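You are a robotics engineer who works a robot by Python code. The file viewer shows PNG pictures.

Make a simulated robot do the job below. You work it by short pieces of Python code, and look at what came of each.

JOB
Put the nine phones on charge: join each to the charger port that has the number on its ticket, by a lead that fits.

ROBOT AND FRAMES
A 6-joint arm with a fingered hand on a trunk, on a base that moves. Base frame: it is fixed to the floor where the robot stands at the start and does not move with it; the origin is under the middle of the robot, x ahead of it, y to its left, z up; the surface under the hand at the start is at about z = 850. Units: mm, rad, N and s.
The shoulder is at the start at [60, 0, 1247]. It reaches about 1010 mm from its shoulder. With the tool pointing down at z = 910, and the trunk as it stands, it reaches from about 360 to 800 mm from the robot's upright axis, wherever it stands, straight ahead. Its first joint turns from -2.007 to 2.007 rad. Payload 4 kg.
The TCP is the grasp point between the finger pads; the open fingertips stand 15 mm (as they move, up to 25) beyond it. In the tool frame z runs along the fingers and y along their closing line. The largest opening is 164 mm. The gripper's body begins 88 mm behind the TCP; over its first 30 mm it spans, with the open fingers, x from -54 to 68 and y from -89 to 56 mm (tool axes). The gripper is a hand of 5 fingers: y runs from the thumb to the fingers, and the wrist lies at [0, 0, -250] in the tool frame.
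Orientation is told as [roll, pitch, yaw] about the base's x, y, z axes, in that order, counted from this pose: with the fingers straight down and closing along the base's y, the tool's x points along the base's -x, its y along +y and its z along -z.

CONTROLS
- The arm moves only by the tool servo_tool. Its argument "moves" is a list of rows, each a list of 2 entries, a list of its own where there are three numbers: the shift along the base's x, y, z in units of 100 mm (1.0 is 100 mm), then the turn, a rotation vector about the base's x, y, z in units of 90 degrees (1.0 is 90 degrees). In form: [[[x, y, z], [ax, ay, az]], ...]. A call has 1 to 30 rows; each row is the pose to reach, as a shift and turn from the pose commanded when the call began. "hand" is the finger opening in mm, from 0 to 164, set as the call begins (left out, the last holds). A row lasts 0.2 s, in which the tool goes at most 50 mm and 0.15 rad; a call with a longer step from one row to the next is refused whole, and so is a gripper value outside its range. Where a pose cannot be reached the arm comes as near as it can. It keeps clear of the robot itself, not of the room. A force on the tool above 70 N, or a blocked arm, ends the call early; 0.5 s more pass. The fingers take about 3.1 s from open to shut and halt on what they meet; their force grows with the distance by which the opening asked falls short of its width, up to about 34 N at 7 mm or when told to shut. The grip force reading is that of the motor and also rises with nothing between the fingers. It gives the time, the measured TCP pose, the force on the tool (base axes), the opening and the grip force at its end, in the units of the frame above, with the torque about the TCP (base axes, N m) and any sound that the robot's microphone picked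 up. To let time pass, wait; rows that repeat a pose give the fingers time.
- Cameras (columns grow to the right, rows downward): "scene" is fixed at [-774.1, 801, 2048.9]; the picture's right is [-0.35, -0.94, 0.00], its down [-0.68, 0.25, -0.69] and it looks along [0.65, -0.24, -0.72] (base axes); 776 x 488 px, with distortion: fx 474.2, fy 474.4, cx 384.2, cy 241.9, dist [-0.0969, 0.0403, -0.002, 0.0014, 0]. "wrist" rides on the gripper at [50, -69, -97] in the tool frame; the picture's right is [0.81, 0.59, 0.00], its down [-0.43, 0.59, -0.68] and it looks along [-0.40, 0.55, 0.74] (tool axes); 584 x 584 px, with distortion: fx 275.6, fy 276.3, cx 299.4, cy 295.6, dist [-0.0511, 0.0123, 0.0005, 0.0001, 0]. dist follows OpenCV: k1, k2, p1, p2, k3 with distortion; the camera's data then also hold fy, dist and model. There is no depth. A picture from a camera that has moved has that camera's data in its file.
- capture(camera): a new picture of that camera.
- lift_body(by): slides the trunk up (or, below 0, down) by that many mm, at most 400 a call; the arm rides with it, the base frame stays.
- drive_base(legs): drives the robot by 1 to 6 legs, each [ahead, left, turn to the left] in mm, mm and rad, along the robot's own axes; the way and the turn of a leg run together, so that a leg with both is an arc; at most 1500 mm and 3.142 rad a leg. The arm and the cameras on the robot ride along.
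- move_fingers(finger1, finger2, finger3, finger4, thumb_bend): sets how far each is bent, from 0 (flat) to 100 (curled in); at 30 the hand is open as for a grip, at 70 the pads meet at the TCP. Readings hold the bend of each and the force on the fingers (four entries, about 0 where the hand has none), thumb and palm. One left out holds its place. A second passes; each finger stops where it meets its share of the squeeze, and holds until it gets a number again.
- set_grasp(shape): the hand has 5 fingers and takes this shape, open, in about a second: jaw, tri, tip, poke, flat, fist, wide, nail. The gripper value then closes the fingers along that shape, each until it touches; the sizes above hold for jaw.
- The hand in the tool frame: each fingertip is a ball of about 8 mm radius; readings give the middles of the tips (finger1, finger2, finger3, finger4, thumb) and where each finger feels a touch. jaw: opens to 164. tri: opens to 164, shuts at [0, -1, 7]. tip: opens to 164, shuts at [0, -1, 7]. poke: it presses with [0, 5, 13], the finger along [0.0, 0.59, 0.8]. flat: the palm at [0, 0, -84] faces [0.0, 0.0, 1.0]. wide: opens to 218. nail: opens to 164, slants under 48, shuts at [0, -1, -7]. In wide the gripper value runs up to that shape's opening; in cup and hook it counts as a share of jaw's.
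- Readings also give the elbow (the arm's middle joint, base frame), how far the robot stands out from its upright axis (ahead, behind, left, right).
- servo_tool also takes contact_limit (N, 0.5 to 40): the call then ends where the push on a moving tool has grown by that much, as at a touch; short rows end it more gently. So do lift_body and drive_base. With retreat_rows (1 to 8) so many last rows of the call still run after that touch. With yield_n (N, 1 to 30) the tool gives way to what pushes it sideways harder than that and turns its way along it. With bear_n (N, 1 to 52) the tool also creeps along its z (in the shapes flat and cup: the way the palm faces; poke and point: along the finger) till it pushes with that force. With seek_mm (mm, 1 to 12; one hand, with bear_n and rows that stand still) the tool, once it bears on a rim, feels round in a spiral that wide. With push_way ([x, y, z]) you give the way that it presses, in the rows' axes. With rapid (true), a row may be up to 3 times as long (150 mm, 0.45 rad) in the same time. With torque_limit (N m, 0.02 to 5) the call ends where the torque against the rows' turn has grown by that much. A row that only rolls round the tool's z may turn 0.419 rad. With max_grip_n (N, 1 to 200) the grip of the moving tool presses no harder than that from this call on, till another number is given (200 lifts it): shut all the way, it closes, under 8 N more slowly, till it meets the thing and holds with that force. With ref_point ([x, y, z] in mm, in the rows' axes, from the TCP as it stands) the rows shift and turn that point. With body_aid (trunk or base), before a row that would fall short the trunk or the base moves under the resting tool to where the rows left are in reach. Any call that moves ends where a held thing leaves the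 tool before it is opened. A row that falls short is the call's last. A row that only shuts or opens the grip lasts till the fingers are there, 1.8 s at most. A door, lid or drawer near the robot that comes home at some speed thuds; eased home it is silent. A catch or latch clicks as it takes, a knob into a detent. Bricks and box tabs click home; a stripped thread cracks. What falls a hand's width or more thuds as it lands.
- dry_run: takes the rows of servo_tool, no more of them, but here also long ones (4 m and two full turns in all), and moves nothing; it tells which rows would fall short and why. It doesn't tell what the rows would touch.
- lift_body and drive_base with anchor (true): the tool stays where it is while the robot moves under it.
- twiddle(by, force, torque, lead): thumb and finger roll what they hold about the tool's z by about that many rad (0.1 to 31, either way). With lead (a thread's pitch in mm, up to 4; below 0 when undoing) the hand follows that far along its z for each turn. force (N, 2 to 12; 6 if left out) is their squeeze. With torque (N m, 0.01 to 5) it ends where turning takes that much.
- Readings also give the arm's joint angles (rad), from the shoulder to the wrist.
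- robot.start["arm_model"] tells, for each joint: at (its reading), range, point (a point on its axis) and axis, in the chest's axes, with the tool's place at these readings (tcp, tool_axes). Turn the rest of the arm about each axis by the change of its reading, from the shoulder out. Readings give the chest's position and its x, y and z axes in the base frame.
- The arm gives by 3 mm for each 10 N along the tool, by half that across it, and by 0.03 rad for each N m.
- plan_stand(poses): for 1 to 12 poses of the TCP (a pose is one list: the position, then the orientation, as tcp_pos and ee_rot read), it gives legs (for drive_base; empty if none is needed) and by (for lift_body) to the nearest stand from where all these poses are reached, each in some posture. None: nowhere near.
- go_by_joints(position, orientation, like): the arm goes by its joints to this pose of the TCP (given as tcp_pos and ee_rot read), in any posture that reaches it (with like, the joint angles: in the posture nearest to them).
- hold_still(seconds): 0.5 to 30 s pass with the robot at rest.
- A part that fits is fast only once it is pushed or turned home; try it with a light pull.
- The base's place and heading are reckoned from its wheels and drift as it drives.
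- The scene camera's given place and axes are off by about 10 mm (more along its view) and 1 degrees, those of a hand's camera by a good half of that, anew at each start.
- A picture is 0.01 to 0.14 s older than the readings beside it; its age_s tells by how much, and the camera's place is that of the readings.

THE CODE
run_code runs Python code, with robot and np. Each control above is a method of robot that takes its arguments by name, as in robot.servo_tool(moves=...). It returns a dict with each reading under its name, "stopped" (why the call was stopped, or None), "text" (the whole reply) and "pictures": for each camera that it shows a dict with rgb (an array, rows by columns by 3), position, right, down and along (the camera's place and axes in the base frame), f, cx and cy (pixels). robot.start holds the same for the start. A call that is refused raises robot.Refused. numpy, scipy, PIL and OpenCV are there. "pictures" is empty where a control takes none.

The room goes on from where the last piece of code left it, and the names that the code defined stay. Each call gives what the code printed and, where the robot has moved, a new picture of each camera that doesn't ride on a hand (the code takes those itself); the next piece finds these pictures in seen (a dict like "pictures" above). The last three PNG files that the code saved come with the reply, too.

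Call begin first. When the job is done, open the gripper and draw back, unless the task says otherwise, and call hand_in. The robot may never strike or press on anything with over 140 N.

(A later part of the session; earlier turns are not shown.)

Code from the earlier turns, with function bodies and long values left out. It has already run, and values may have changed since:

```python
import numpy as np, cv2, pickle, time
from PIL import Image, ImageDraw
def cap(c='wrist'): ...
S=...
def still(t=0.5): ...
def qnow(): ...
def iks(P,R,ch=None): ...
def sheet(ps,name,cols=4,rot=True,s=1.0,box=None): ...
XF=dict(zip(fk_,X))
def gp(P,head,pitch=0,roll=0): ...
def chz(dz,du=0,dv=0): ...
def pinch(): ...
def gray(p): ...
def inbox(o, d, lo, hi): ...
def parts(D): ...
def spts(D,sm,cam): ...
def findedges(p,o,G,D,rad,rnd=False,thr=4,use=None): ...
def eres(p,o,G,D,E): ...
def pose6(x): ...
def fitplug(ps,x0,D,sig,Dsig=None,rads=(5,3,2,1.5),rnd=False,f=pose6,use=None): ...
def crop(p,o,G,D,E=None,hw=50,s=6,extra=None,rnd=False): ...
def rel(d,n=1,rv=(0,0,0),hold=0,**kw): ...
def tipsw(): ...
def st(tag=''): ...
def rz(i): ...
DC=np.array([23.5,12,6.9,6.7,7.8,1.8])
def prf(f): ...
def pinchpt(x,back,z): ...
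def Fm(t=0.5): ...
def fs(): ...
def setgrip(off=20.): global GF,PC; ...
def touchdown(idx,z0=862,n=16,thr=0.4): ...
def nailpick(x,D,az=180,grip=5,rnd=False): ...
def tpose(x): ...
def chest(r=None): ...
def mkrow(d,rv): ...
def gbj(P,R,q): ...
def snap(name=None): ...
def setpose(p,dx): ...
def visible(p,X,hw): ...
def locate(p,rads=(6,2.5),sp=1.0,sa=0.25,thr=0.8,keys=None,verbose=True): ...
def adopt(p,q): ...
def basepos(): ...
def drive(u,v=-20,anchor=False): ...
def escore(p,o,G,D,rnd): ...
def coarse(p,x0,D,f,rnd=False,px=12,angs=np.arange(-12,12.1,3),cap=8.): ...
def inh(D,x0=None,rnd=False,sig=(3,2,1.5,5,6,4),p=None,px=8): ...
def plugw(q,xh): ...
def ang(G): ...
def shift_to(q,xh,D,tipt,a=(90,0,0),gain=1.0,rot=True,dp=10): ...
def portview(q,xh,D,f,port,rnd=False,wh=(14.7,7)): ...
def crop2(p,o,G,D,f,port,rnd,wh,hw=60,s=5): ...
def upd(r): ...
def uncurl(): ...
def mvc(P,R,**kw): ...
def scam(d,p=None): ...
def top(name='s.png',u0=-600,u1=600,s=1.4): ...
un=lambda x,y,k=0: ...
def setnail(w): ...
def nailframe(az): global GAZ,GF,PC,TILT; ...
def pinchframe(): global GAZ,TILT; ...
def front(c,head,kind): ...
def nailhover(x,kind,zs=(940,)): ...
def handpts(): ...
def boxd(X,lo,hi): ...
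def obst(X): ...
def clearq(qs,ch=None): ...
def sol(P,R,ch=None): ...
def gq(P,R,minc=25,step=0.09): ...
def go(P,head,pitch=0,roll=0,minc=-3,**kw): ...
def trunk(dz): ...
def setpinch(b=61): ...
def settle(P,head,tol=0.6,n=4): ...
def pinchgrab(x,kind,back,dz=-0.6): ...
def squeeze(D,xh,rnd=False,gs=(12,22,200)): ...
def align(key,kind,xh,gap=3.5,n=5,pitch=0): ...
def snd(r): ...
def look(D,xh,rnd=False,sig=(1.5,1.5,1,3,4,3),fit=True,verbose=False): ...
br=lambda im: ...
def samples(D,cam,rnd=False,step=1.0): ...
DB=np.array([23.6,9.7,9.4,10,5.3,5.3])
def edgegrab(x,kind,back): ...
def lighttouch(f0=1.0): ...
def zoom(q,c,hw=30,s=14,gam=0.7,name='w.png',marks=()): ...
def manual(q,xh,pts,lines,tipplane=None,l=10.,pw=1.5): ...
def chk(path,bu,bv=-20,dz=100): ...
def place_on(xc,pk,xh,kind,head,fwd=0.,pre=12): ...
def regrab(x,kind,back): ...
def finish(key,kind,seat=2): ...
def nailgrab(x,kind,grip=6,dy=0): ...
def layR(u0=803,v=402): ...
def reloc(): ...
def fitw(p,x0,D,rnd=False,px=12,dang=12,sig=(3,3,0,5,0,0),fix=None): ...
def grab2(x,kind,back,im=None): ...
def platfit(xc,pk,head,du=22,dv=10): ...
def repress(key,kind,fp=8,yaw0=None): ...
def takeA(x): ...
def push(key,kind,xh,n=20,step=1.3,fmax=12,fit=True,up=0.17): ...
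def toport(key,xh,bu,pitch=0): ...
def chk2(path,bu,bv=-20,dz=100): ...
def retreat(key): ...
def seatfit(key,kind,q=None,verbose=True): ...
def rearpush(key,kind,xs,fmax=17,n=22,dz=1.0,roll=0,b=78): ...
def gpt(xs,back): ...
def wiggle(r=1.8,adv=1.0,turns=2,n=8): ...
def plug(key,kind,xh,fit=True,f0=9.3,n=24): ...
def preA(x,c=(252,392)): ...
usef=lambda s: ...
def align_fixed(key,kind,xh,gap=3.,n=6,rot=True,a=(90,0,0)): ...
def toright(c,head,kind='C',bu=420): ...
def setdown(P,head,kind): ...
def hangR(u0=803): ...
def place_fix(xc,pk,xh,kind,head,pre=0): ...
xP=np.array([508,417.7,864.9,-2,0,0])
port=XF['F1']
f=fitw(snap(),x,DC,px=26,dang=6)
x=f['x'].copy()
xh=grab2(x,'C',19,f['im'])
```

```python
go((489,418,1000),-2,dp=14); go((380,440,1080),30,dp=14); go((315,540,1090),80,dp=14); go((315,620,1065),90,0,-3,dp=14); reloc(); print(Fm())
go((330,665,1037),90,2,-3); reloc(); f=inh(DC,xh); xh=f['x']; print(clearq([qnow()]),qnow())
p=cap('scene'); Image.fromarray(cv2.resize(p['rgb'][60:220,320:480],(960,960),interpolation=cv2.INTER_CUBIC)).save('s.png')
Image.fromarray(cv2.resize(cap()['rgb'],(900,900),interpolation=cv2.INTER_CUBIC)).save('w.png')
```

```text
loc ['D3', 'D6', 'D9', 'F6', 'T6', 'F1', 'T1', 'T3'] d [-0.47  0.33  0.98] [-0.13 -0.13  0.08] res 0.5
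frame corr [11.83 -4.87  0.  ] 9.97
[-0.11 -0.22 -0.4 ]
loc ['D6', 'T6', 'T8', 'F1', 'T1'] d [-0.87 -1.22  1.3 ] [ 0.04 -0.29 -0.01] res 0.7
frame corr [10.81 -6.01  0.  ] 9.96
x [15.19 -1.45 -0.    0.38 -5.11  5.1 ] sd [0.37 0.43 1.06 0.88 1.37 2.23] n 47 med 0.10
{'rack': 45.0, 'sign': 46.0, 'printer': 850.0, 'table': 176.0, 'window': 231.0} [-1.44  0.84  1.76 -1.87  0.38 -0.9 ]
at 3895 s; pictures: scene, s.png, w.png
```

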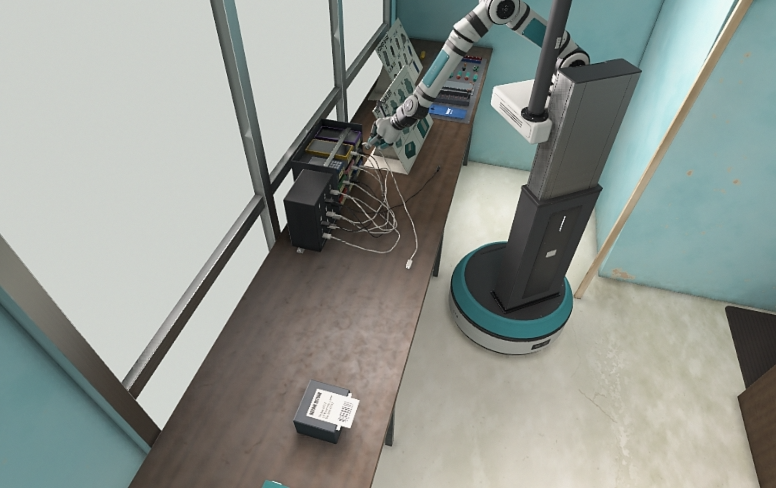

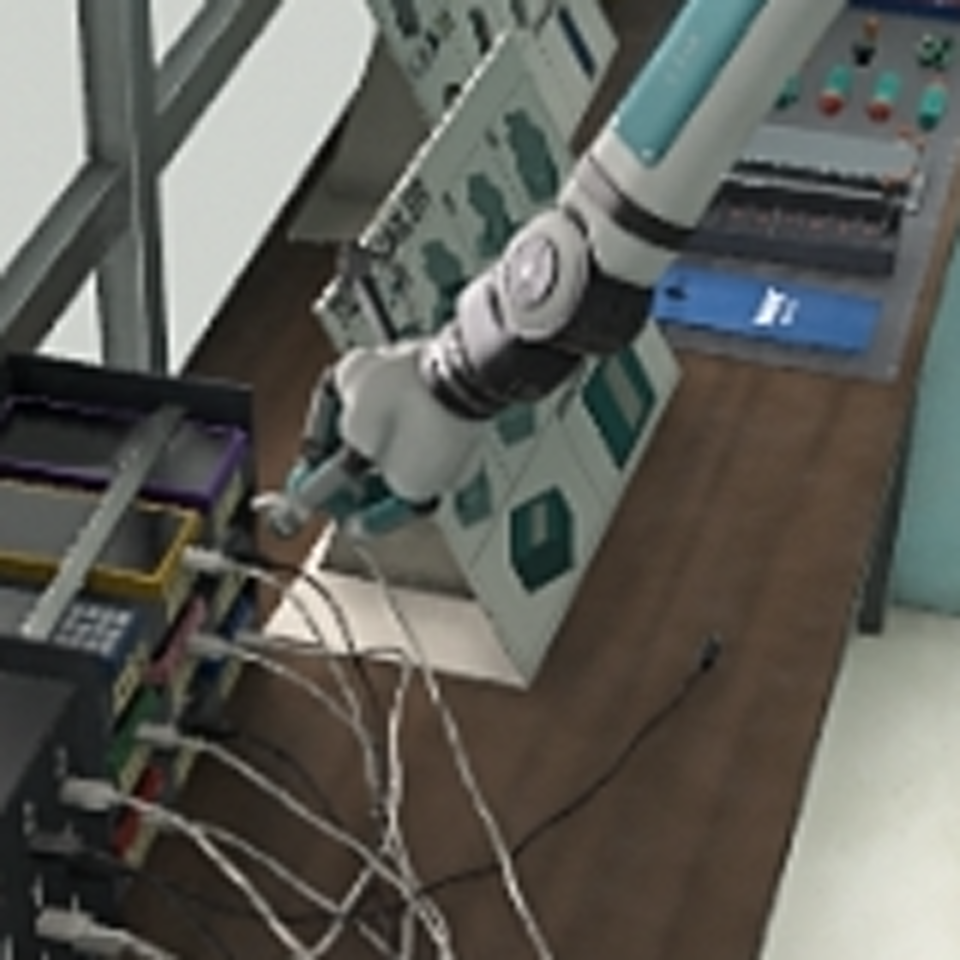

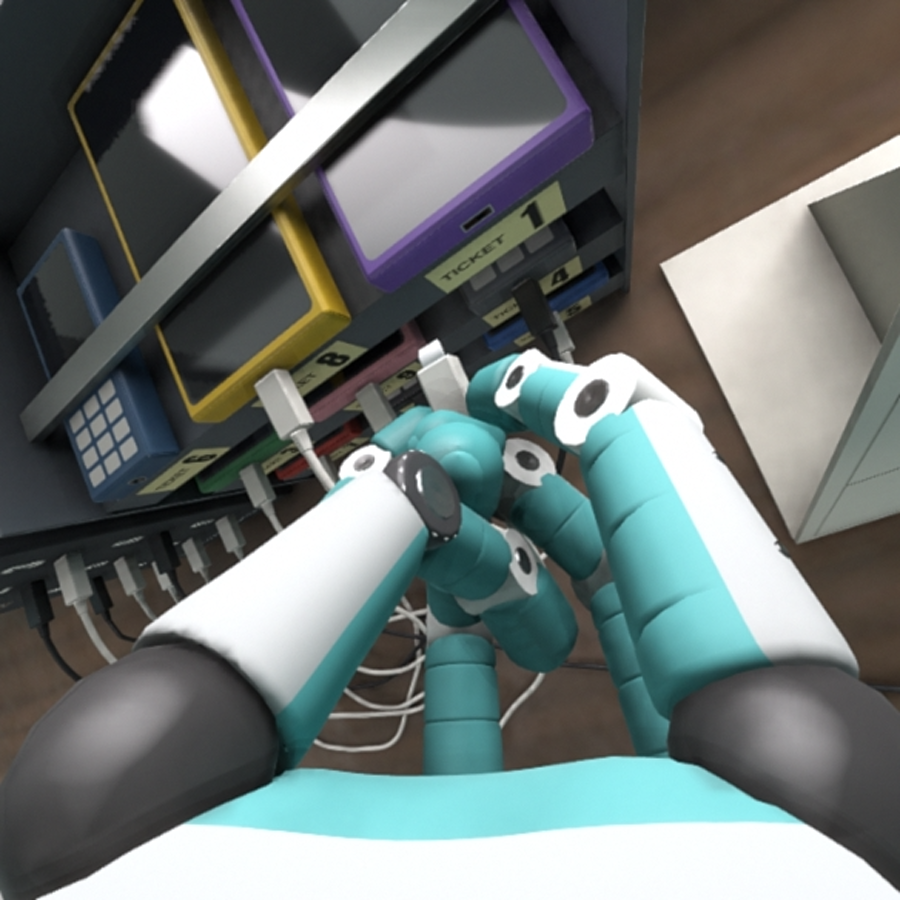

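```python
r=go((361,672,1034),90,4,-5,contact_limit=1.5); print(r['stopped'],Fm(),clearq([qnow()]))
if not r['stopped']:
    r=go((361,680,1033),90,4,-5,contact_limit=1.5); print(r['stopped'],Fm(),clearq([qnow()]))
    reloc(); f=inh(DC,xh); xh=f['x']
    q,xh,im=align('F1','C',xh); print(qnow(),clearq([qnow()]))
    sheet([im],'w.png',cols=1,rot=False)
```

```text
None [ 0.25 -0.29  0.18] {'rack': 36.0, 'sign': 17.0, 'printer': 879.0, 'table': 174.0, 'window': 223.0}
None [-0.06 -0.03 -0.46] {'rack': 28.0, 'sign': 17.0, 'printer': 880.0, 'table': 172.0, 'window': 215.0}
loc ['T6', 'T8', 'F1', 'T1'] d [ 0.2   1.09 -1.44] [-0.02 -0.09  0.13] res 0.8
frame corr [12.61 -5.75  0.  ] 10.09
x [15.36 -1.36 -0.38  0.48 -4.99  5.55] sd [0.38 0.43 1.08 0.92 1.43 2.26] n 47 med 0.16
loc ['T6', 'T8', 'F1', 'T1'] d [ 0.02  0.07 -1.54] [-0.01 -0.06  0.02] res 0.8
tip [ 363.18  702.84 1033.34] ang [90. -1.  0.] xh [15.3 -1.3 -0.4  0.6 -5.4  5.6] nf 4 n 48 F [ 0.  -0.1 -0.3] ff 9.3 9.5 0.1
tip [ 360.75  700.89 1033.38] ang [91. -0.  0.] xh [15.4 -1.2 -0.6  1.  -5.4  5.8] nf 5 n 46 F [-0.3 -0.3  0.1] ff 9.3 9.4 0.1
tip [ 362.42  710.48 1031.62] ang [90. -2.  0.] xh [15.4 -1.3 -0.7  0.4 -6.6  5.8] nf 3 n 47 F [-0.4  0.3 -0.4] ff 9.4 9.4 0.1
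tip [ 361.91  709.99 1032.9 ] ang [90. -0.  1.] xh [15.5 -1.2 -0.8  0.2 -5.6  5.9] nf 3 n 47 F [-0.1  0.1 -0.2] ff 9.4 9.5 0.0
[-1.38  0.87  1.75 -2.03  0.42 -0.81] {'rack': 19.0, 'sign': 21.0, 'printer': 880.0, 'table': 172.0, 'window': 206.0}
at 3904 s; pictures: scene, w.png
```

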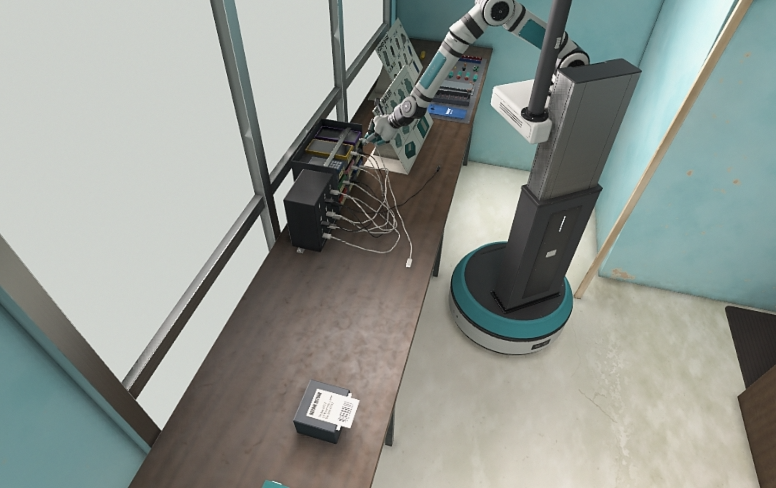

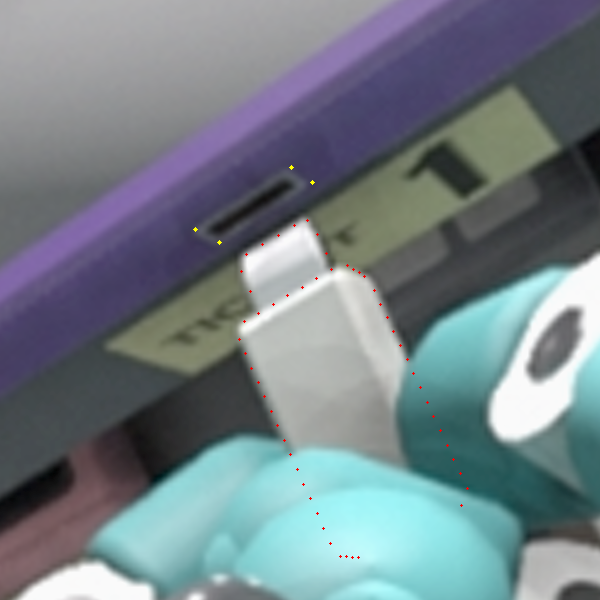

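```python
xh,outs=push('F1','C',xh,n=10,fmax=4.5)
sheet(outs[-6:],'w.png',cols=3,rot=False)
```

```text
tip [ 360.45  711.36 1031.86] ang [90. -1.  0.] xh [15.4 -1.2 -0.9  0.3 -6.2  5.4] nf 2 n 47 F [0.1 0.2 0. ] ff 9.4 9.4 0.0
tip [ 361.28  711.68 1032.16] ang [90. -2.  0.] xh [15.4 -1.2 -0.9  0.2 -6.8  5.6] nf 2 n 46 F [-0.3 -0.2 -0.1] ff 9.4 9.5 0.0
tip [ 361.46  713.16 1032.65] ang [90.  0. -0.] xh [15.5 -1.1 -0.8  0.2 -5.1  4.9] nf 2 n 40 F [-0.3 -0.1 -0.1] ff 9.5 9.7 0.0
tip [ 361.12  713.85 1032.44] ang [89.  1. -0.] xh [15.2 -1.5 -1.  -1.3 -3.9  4.9] nf 2 n 38 F [ 0.3 -0.8 -0.2] ff 9.7 9.6 0.0
tip [ 361.27  714.55 1032.03] ang [87.  2. -1.] xh [14.8 -1.4 -1.  -2.4 -3.4  4.4] nf 2 n 35 F [-0.8 -2.2 -0.2] ff 9.9 9.8 0.1
tip [ 361.38  715.05 1032.45] ang [88.  3. -1.] xh [14.3 -1.4 -0.9 -2.1 -2.7  4.4] nf 2 n 38 F [-0.5 -3.3 -0.6] ff 9.9 9.9 0.1
tip [ 361.42  715.24 1032.49] ang [87.  3. -0.] xh [13.6 -1.5 -1.  -2.5 -2.7  4.6] nf 2 n 36 F [-1.1 -3.8 -0.6] ff 9.9 10.0 0.1
tip [ 361.72  715.4  1032.89] ang [88.  2.  0.] xh [12.9 -1.1 -1.2 -2.1 -3.   5.2] nf 2 n 33 F [-1.7 -4.8 -0.4] ff 9.9 10.5 0.1
at 3914 s; pictures: scene, w.png
```

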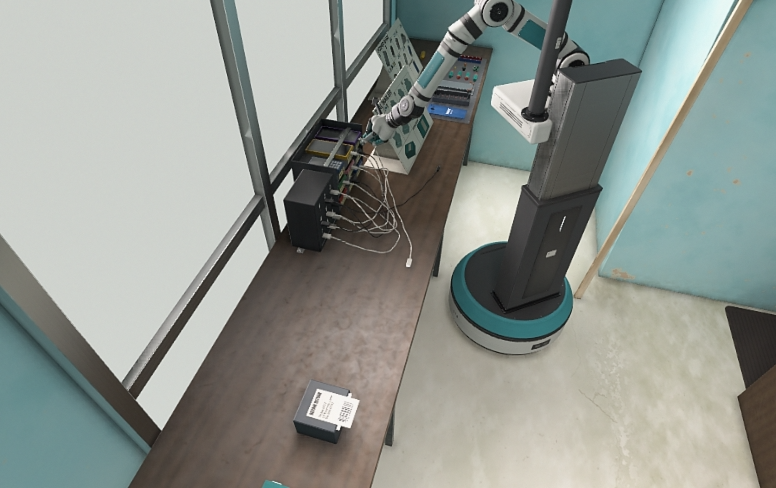

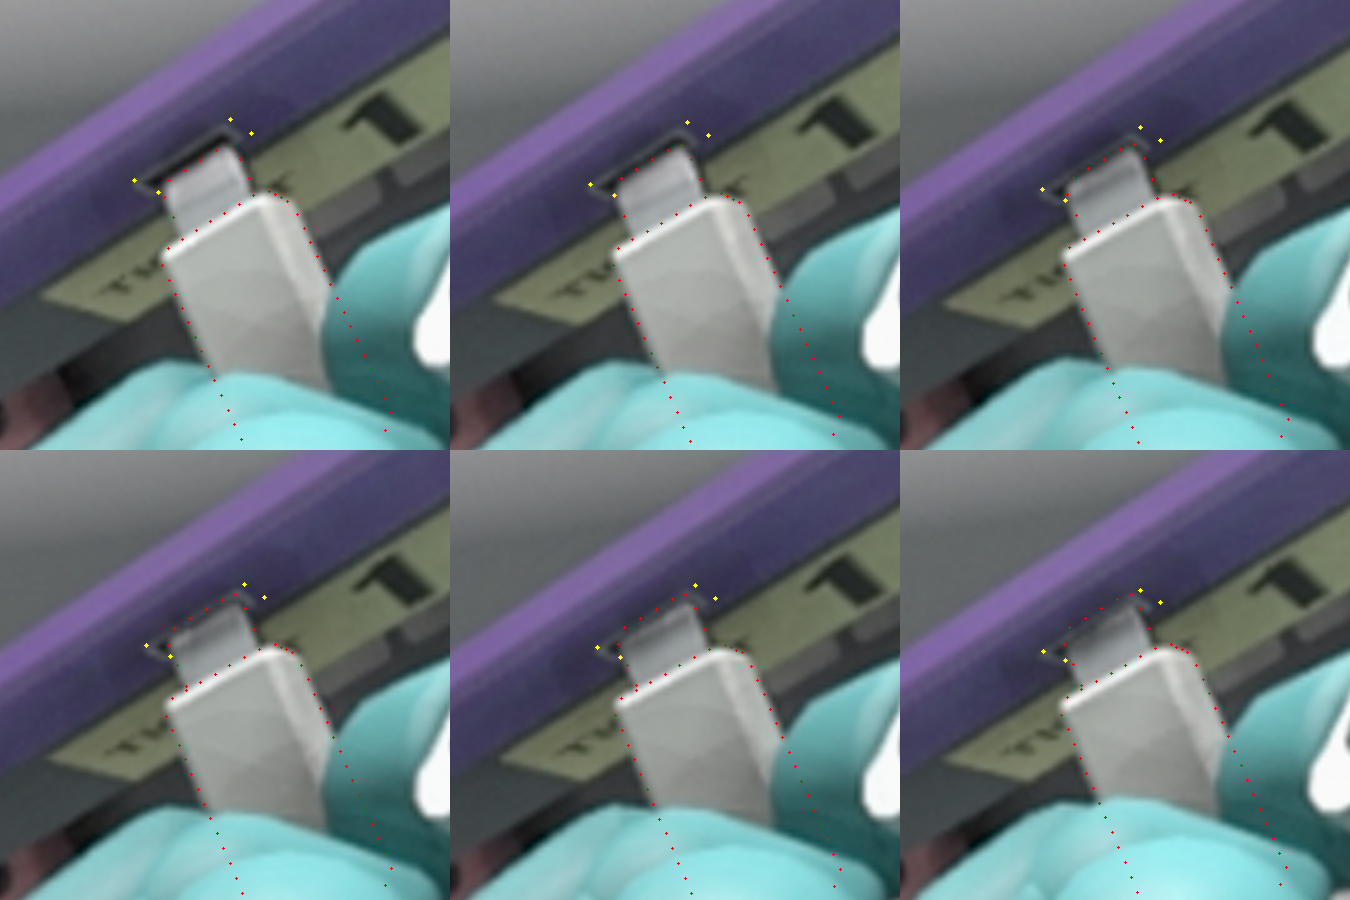

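```python
xh=plug('F1','C',xh); print(clearq([qnow()]))
```

```text
tip [ 361.42  715.65 1032.16] ang [87.  2.  0.] xh [12.1 -1.1 -1.4 -2.9 -3.1  5.3] nf 2 n 33 F [-1.8 -6.3 -0.2] ff 10.3 10.7 0.1
tip [ 361.74  715.66 1032.15] ang [86.  3. -0.] xh [11.6 -1.2 -1.3 -3.6 -2.6  4.6] nf 2 n 31 F [-2.5 -6.7 -0.9] ff 10.4 10.7 0.1
tip [ 361.42  715.87 1032.08] ang [86.  4. -1.] xh [10.9 -1.1 -1.4 -3.8 -1.7  4.4] nf 2 n 32 F [-2.9 -7.8 -1. ] ff 10.5 10.9 0.0
tip [ 361.59  716.34 1032.43] ang [86.  3.  0.] xh [10.2 -1.1 -1.8 -3.9 -2.7  5.3] nf 2 n 28 F [-3.2 -8.8 -0.9] ff 10.7 11.3 0.1
tip [ 362.3   716.2  1033.31] ang [87.  2.  0.] xh [ 9.5 -0.5 -2.  -2.9 -2.8  5.3] nf 1 n 29 F [-3.7 -9.4 -0.7] ff 10.5 12.0 0.1
wiggle [-3.65 -9.42 -0.33] [10.9, 0.1, 0.0, 12.5, 0.1, 0.0] False
wiggle [-3.35 -8.69 -0.55] [11.0, 0.0, 0.0, 12.6, 0.1, 0.0] False
wiggle [-3.16 -9.89 -0.82] [11.2, 0.0, 0.0, 12.4, 0.0, 0.1] False
   SOUND ['heard: snap']
wiggle [-2.85 -8.83 -0.12] [11.5, 0.0, 0.1, 12.6, 0.0, 0.1] True
SNAP True
seat [ -2.9  -10.43  -0.55] [11.5, 0.1, 0.0, 12.5, 0.1, 0.0]
pull [-1.06  1.93 -1.33] [9.6, 0.0, 0.0, 11.1, 0.0, 0.1]
before release [-1.19 -1.99 -1.17]
F1 seated [ 361.7   714.43 1032.8    91.52   -1.38    0.32] n 52 med 0.07 | all [(np.float64(714.4), 52, 0.07), (np.float64(713.2), 45, 0.07), (np.float64(711.7), 43, 0.08), (np.float64(710.4), 36, 0.08)]
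{'rack': 74.0, 'sign': 58.0, 'printer': 862.0, 'table': 240.0, 'window': 253.0}
at 3956 s; pictures: scene, w2.png, s.png
```

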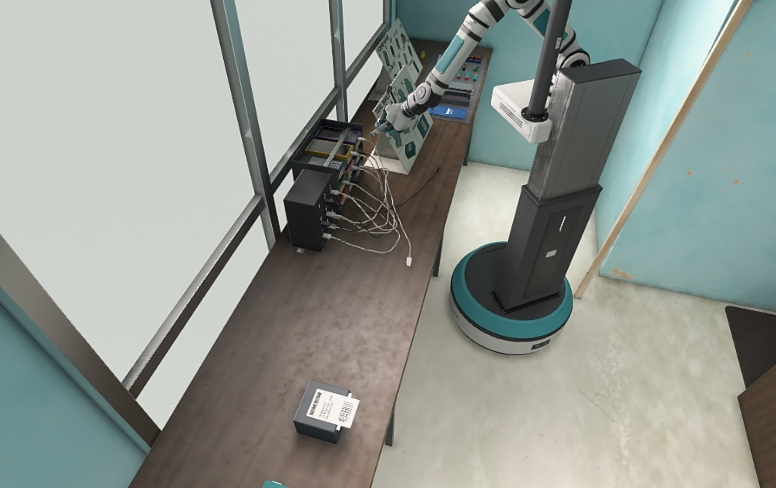

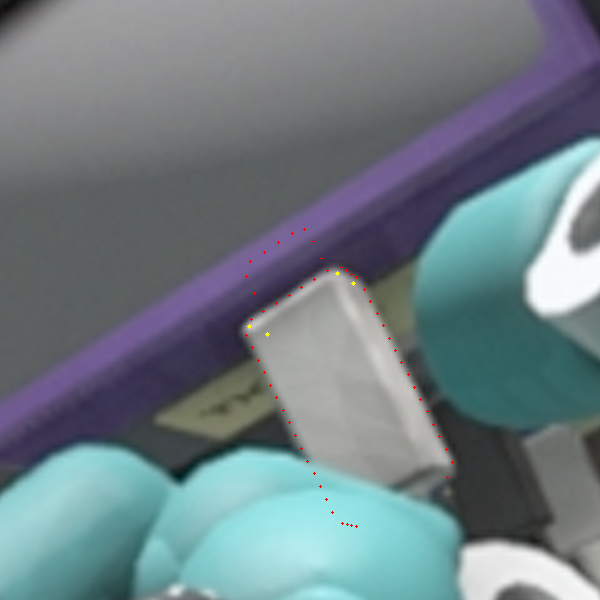

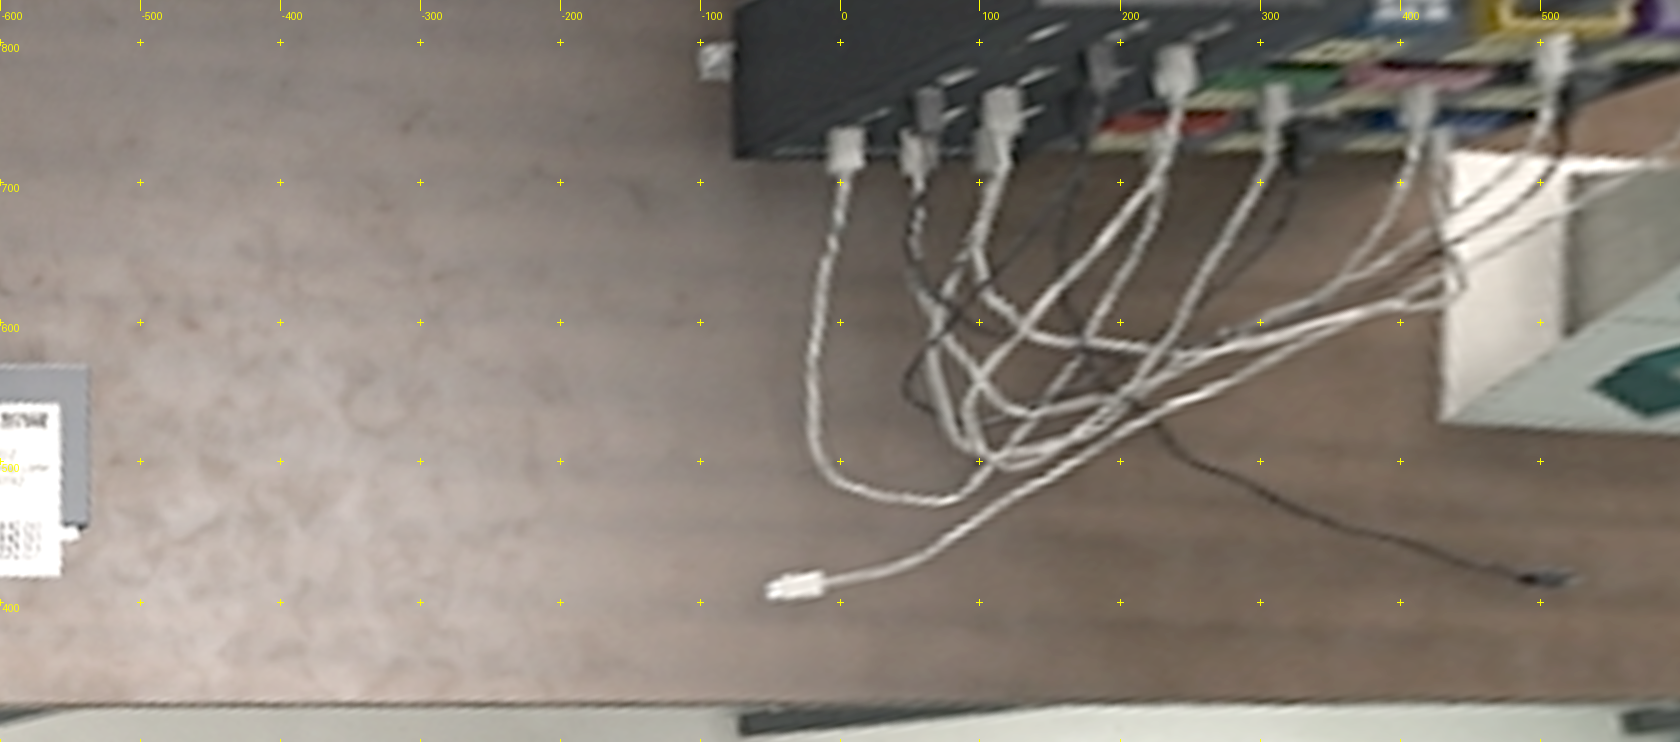

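```python
go((290,560,1130),85); go((280,500,1140),70); setnail(10); nailframe(180)
gq(*gp((350,430,1110),0)); drive(20)
gq(*gp((495,418,1000),-4)); print(qnow(),basepos()[0])
xc=np.array([507.5,417.5,855.7,-4.5,0,0]); go(pinchpt(xc,11.8,905)+[20,6,0],-4); still(); p=snap()
f=fitw(p,xc,DB,True,px=24,dang=9); sheet([cv2.resize(f['im'],(700,700))],'w.png',cols=1,rot=False)
```

```text
base (array([ 15.11, -18.57,   0.  ]), np.float64(-0.009877619033564766)) None
[-0.13  0.91  1.54  0.    0.68 -0.75] [ 15.11 -18.57   0.  ]
fit [506.64 415.37 855.7   -5.15   0.     0.  ] n 56 med 0.25 sc 0.58
at 3990 s; pictures: scene, w.png
```

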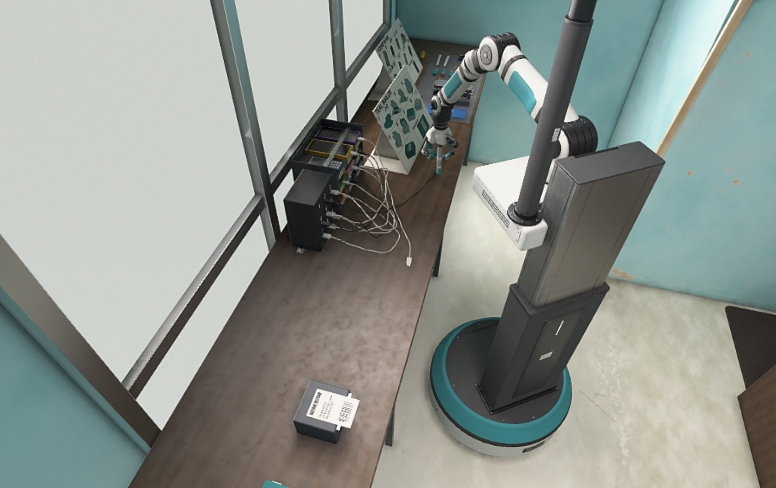

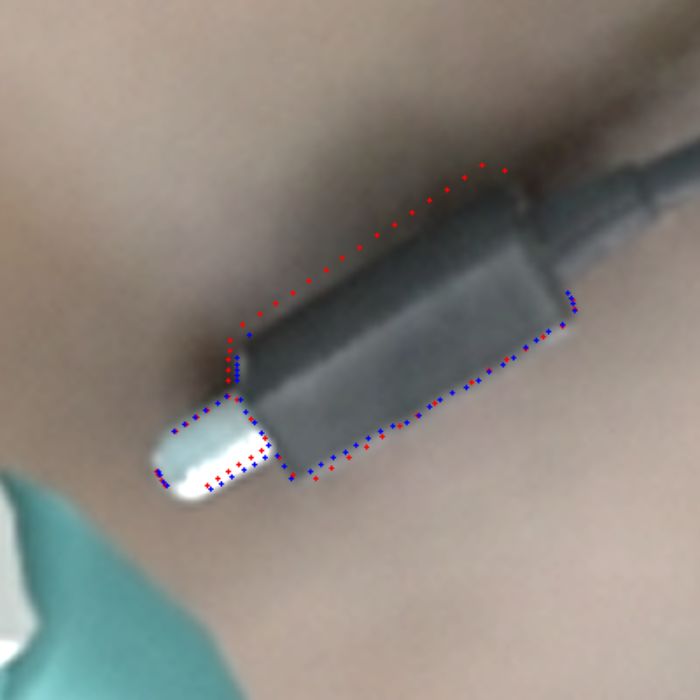

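```python
x=f['x'].copy(); x[1]+=0.5
xh,ims=nailgrab(x,'B',grip=7)
```

```text
fit [508.02 414.38 855.7   -4.61   0.     0.  ] n 30 med 0.23 sc 0.20
f1,f4 [[385.0, 391.0, 865.0], [606.0, 371.0, 870.0]]
down [494.57 415.58 856.61] [0.0, 0.4, 0.4, 0.0, 0.0, 0.0]
grip 9.7 [3.2, 3.2, 3.3, 3.1, 4.6, 0.0]
up 9.7 [0.0, 3.3, 3.3, 0.1, 4.6, 0.0] None
x [13.28  1.15 -2.7  -3.49 -0.35  1.03] sd [0.49 0.48 0.66 1.08 1.48 3.58] n 23 med 0.13
at 3999 s; pictures: scene, w.png
```

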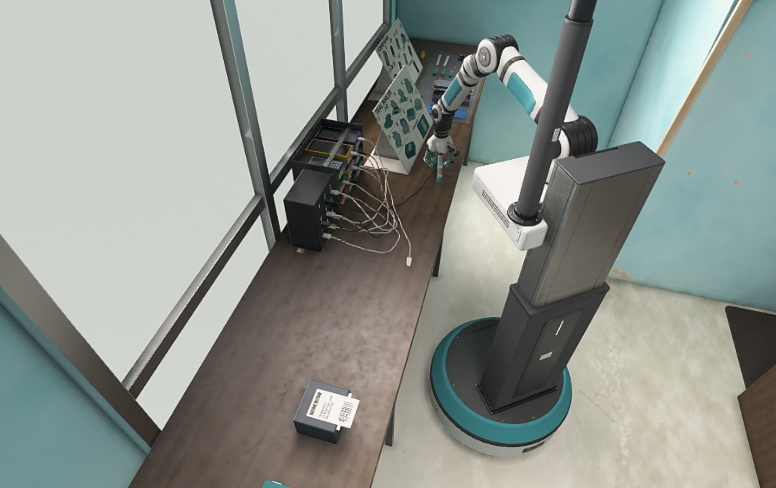

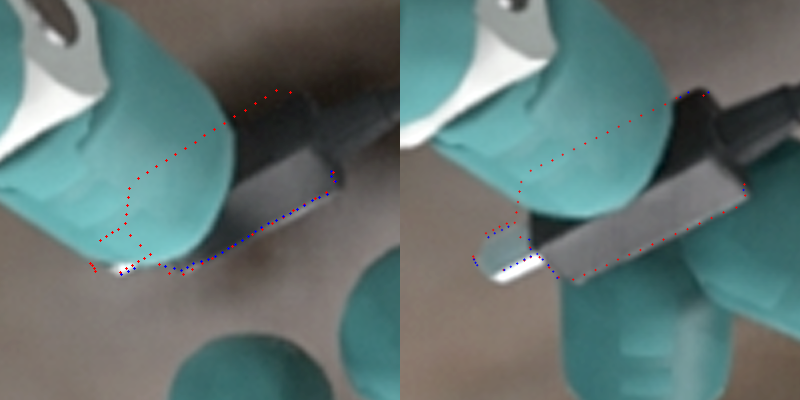

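```python
for P,h in [((480,412,950),-8),((380,395,1000),-35),((260,385,1050),-80),((175,380,1005),-125),((95,385,940),-152),((22,386,895),-157)]:
    go(P,h,dp=12); 
print(pinch(),qnow(),S.r['finger forces'],Fm())
top('s.png',-300,600,1.6); Image.fromarray(cap()['rgb']).save('w.png')
```

```text
[ 21.8  386.04 894.7 ] [-1.06  0.89  2.18  0.02  0.07  2.83] [0.0, 3.9, 3.9, 0.0, 4.9, 0.0] [-0.03  0.2  -0.11]
at 4013 s; pictures: scene, s.png, w.png
```

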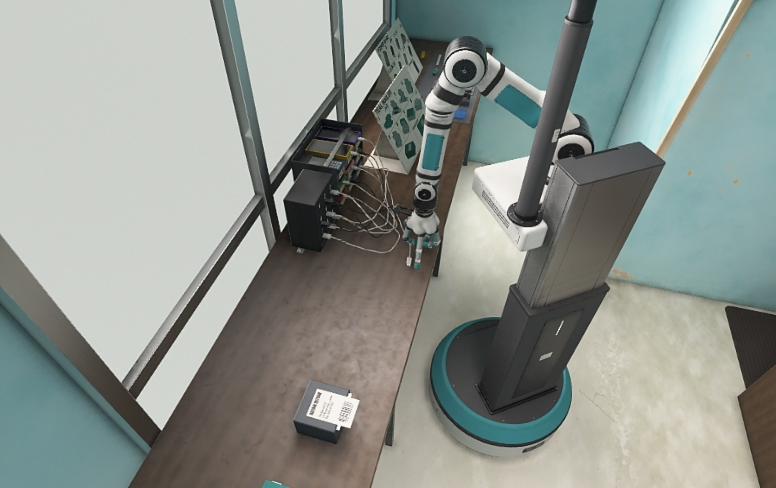

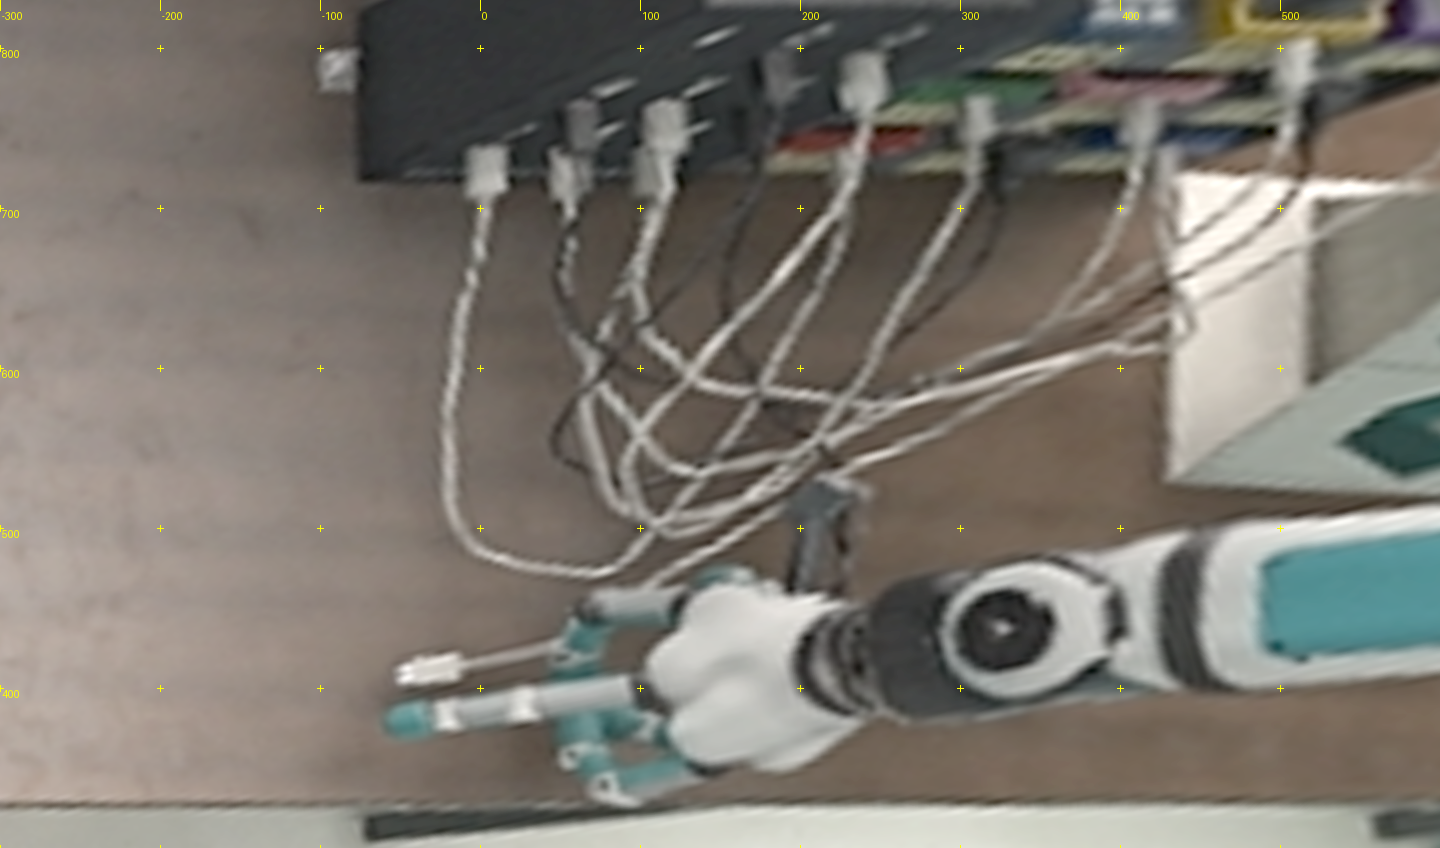

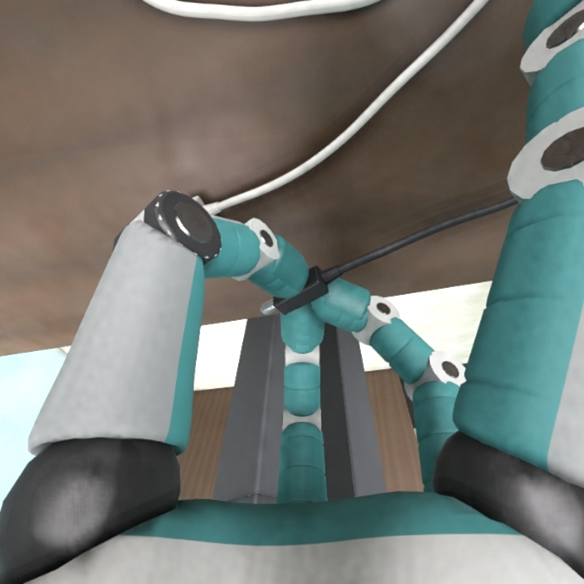

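```python
trunk(20); print(qnow())
setdown((17,386),-158,'B'); still(); p=snap()
xB=front((16,386),200,'B'); f=fitw(p,xB,DB,True,px=10,dang=18); xB=f['x']
sheet([cv2.resize(f['im'],(600,600))],'w.png',cols=1,rot=False)
go((17,400,1030),-150); setnail(16); nailframe(0); gq(*gp((-100,430,1080),187)); top('s.png',-300,600,1.6)
```

```text
[-1.06  0.65  2.28  0.01  0.21  2.84]
set [ 17.43 387.56 862.69] [0.0, 3.8, 4.0, 0.1, 5.1, 0.0]
set [ 17.52 386.64 856.49]
fit [ 12.88 387.   855.7  185.85   0.     0.  ] n 43 med 0.26 sc 0.33
at 4039 s; pictures: scene, w.png, s.png
```

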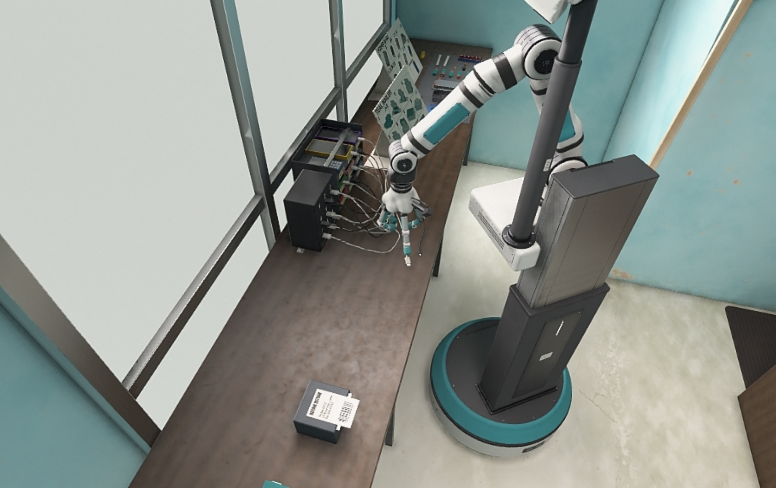

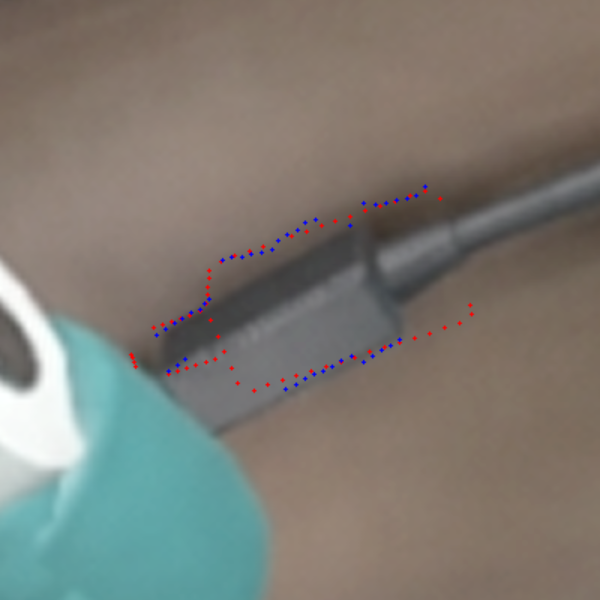

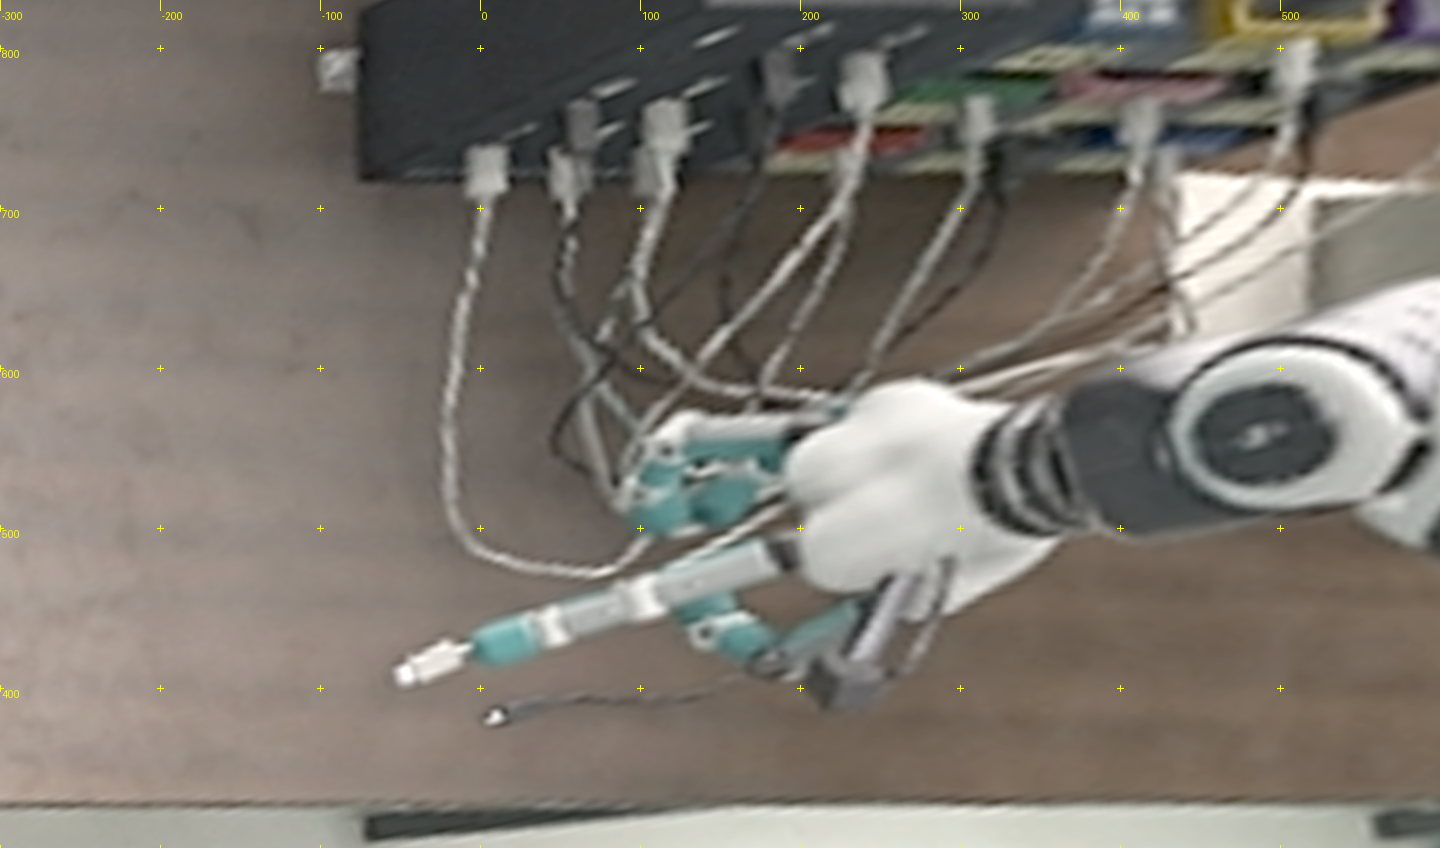

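```python
trunk(100); drive(-270)
gq(*gp((-32,414,970),203)); print(qnow(),basepos()[0])
f=nailhover(front((-32,414),204,'A'),'A',zs=()); xA=f['x']; p=snap()
xB=front((16,386),200,'B'); go(pinchpt(xB,11.8,905)+[4,26,0],200); still(); p=snap(); g=fitw(p,xB,DB,True,px=16,dang=12); xB=g['x']
sheet([cv2.resize(i,(600,600)) for i in (f['im'],g['im'])],'w2.png',cols=2,rot=False); Image.fromarray(p['rgb']).save('w.png')
```

```text
base (array([-269.23,  -24.18,    0.  ]), np.float64(0.005122380966435219)) None
[-0.5   0.73  2.05  0.    0.35 -0.84] [-269.23  -24.18    0.  ]
fit [-49.12 410.4  854.6  202.98   0.     0.  ] n 76 med 0.09 sc 0.78
fit [  4.86 381.9  855.7  197.65   0.     0.  ] n 69 med 0.51 sc 0.67
at 4051 s; pictures: scene, w2.png, w.png
```

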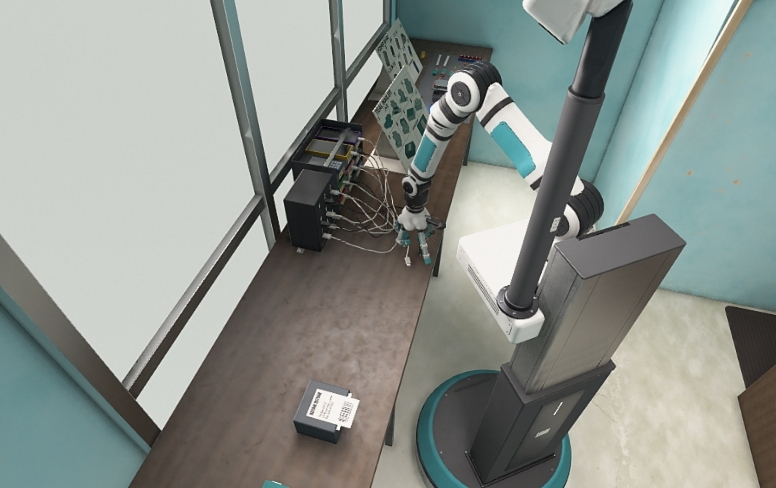

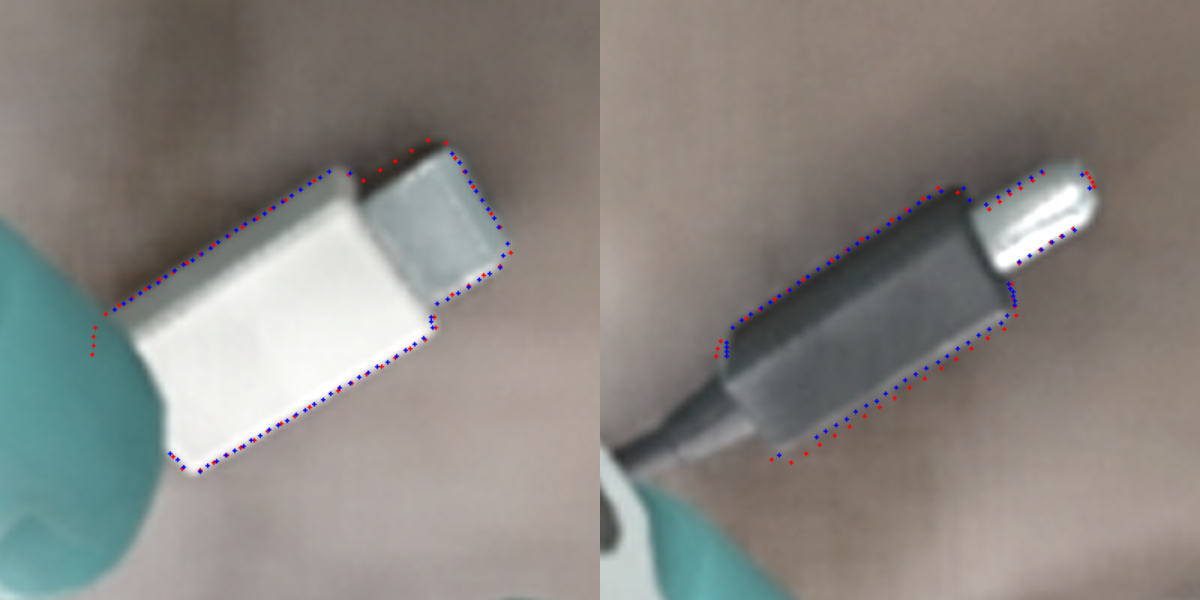

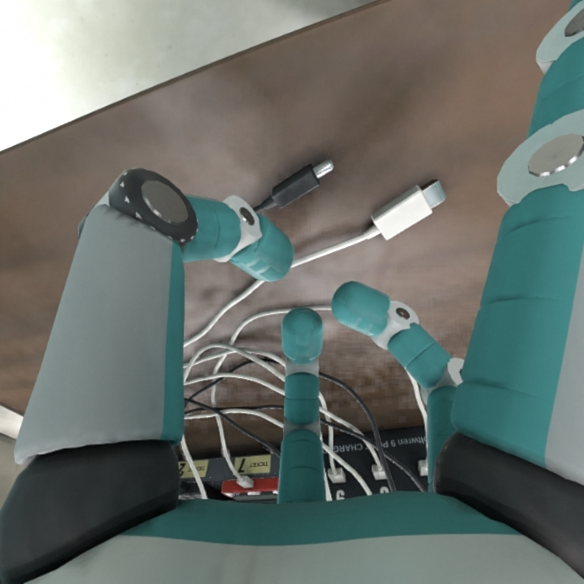

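```python
go(pinchpt(xA,14,900),xA[3]); xh,ims=nailgrab(xA,'A',grip=6); xhA=xh.copy()
go(pinchpt(xB,11.8,905)+[-14,22,0],205); go(pinchpt(xB,11.8,905)+[4,24,0],205); still(); p=snap(); g=fitw(p,xB,DB,True,px=6,dang=6)
sheet([cv2.resize(g['im'],(600,600))],'w2.png',cols=1,rot=False); Image.fromarray(p['rgb']).save('s.png')
```

```text
fit [-49.63 409.11 854.6  202.83   0.     0.  ] n 67 med 0.16 sc 0.67
f1,f4 [[-124.0, 341.0, 870.0], [81.0, 427.0, 870.0]]
down [-35.12 416.02 856.79] [0.0, 0.4, 0.0, 0.1, 0.4, 0.1]
grip 16.4 [2.8, 2.5, 2.5, 3.9, 5.1, 0.1]
up 16.4 [0.0, 2.8, 2.8, 0.1, 5.7, 0.0] None
x [13.43 -0.66 -2.71 -0.24  2.05 -0.49] sd [0.2  0.46 0.67 0.67 0.88 2.1 ] n 42 med 0.13
fit [  2.94 381.92 855.7  193.23   0.     0.  ] n 69 med 0.33 sc 0.66
at 4062 s; pictures: scene, w.png, w2.png, s.png
```

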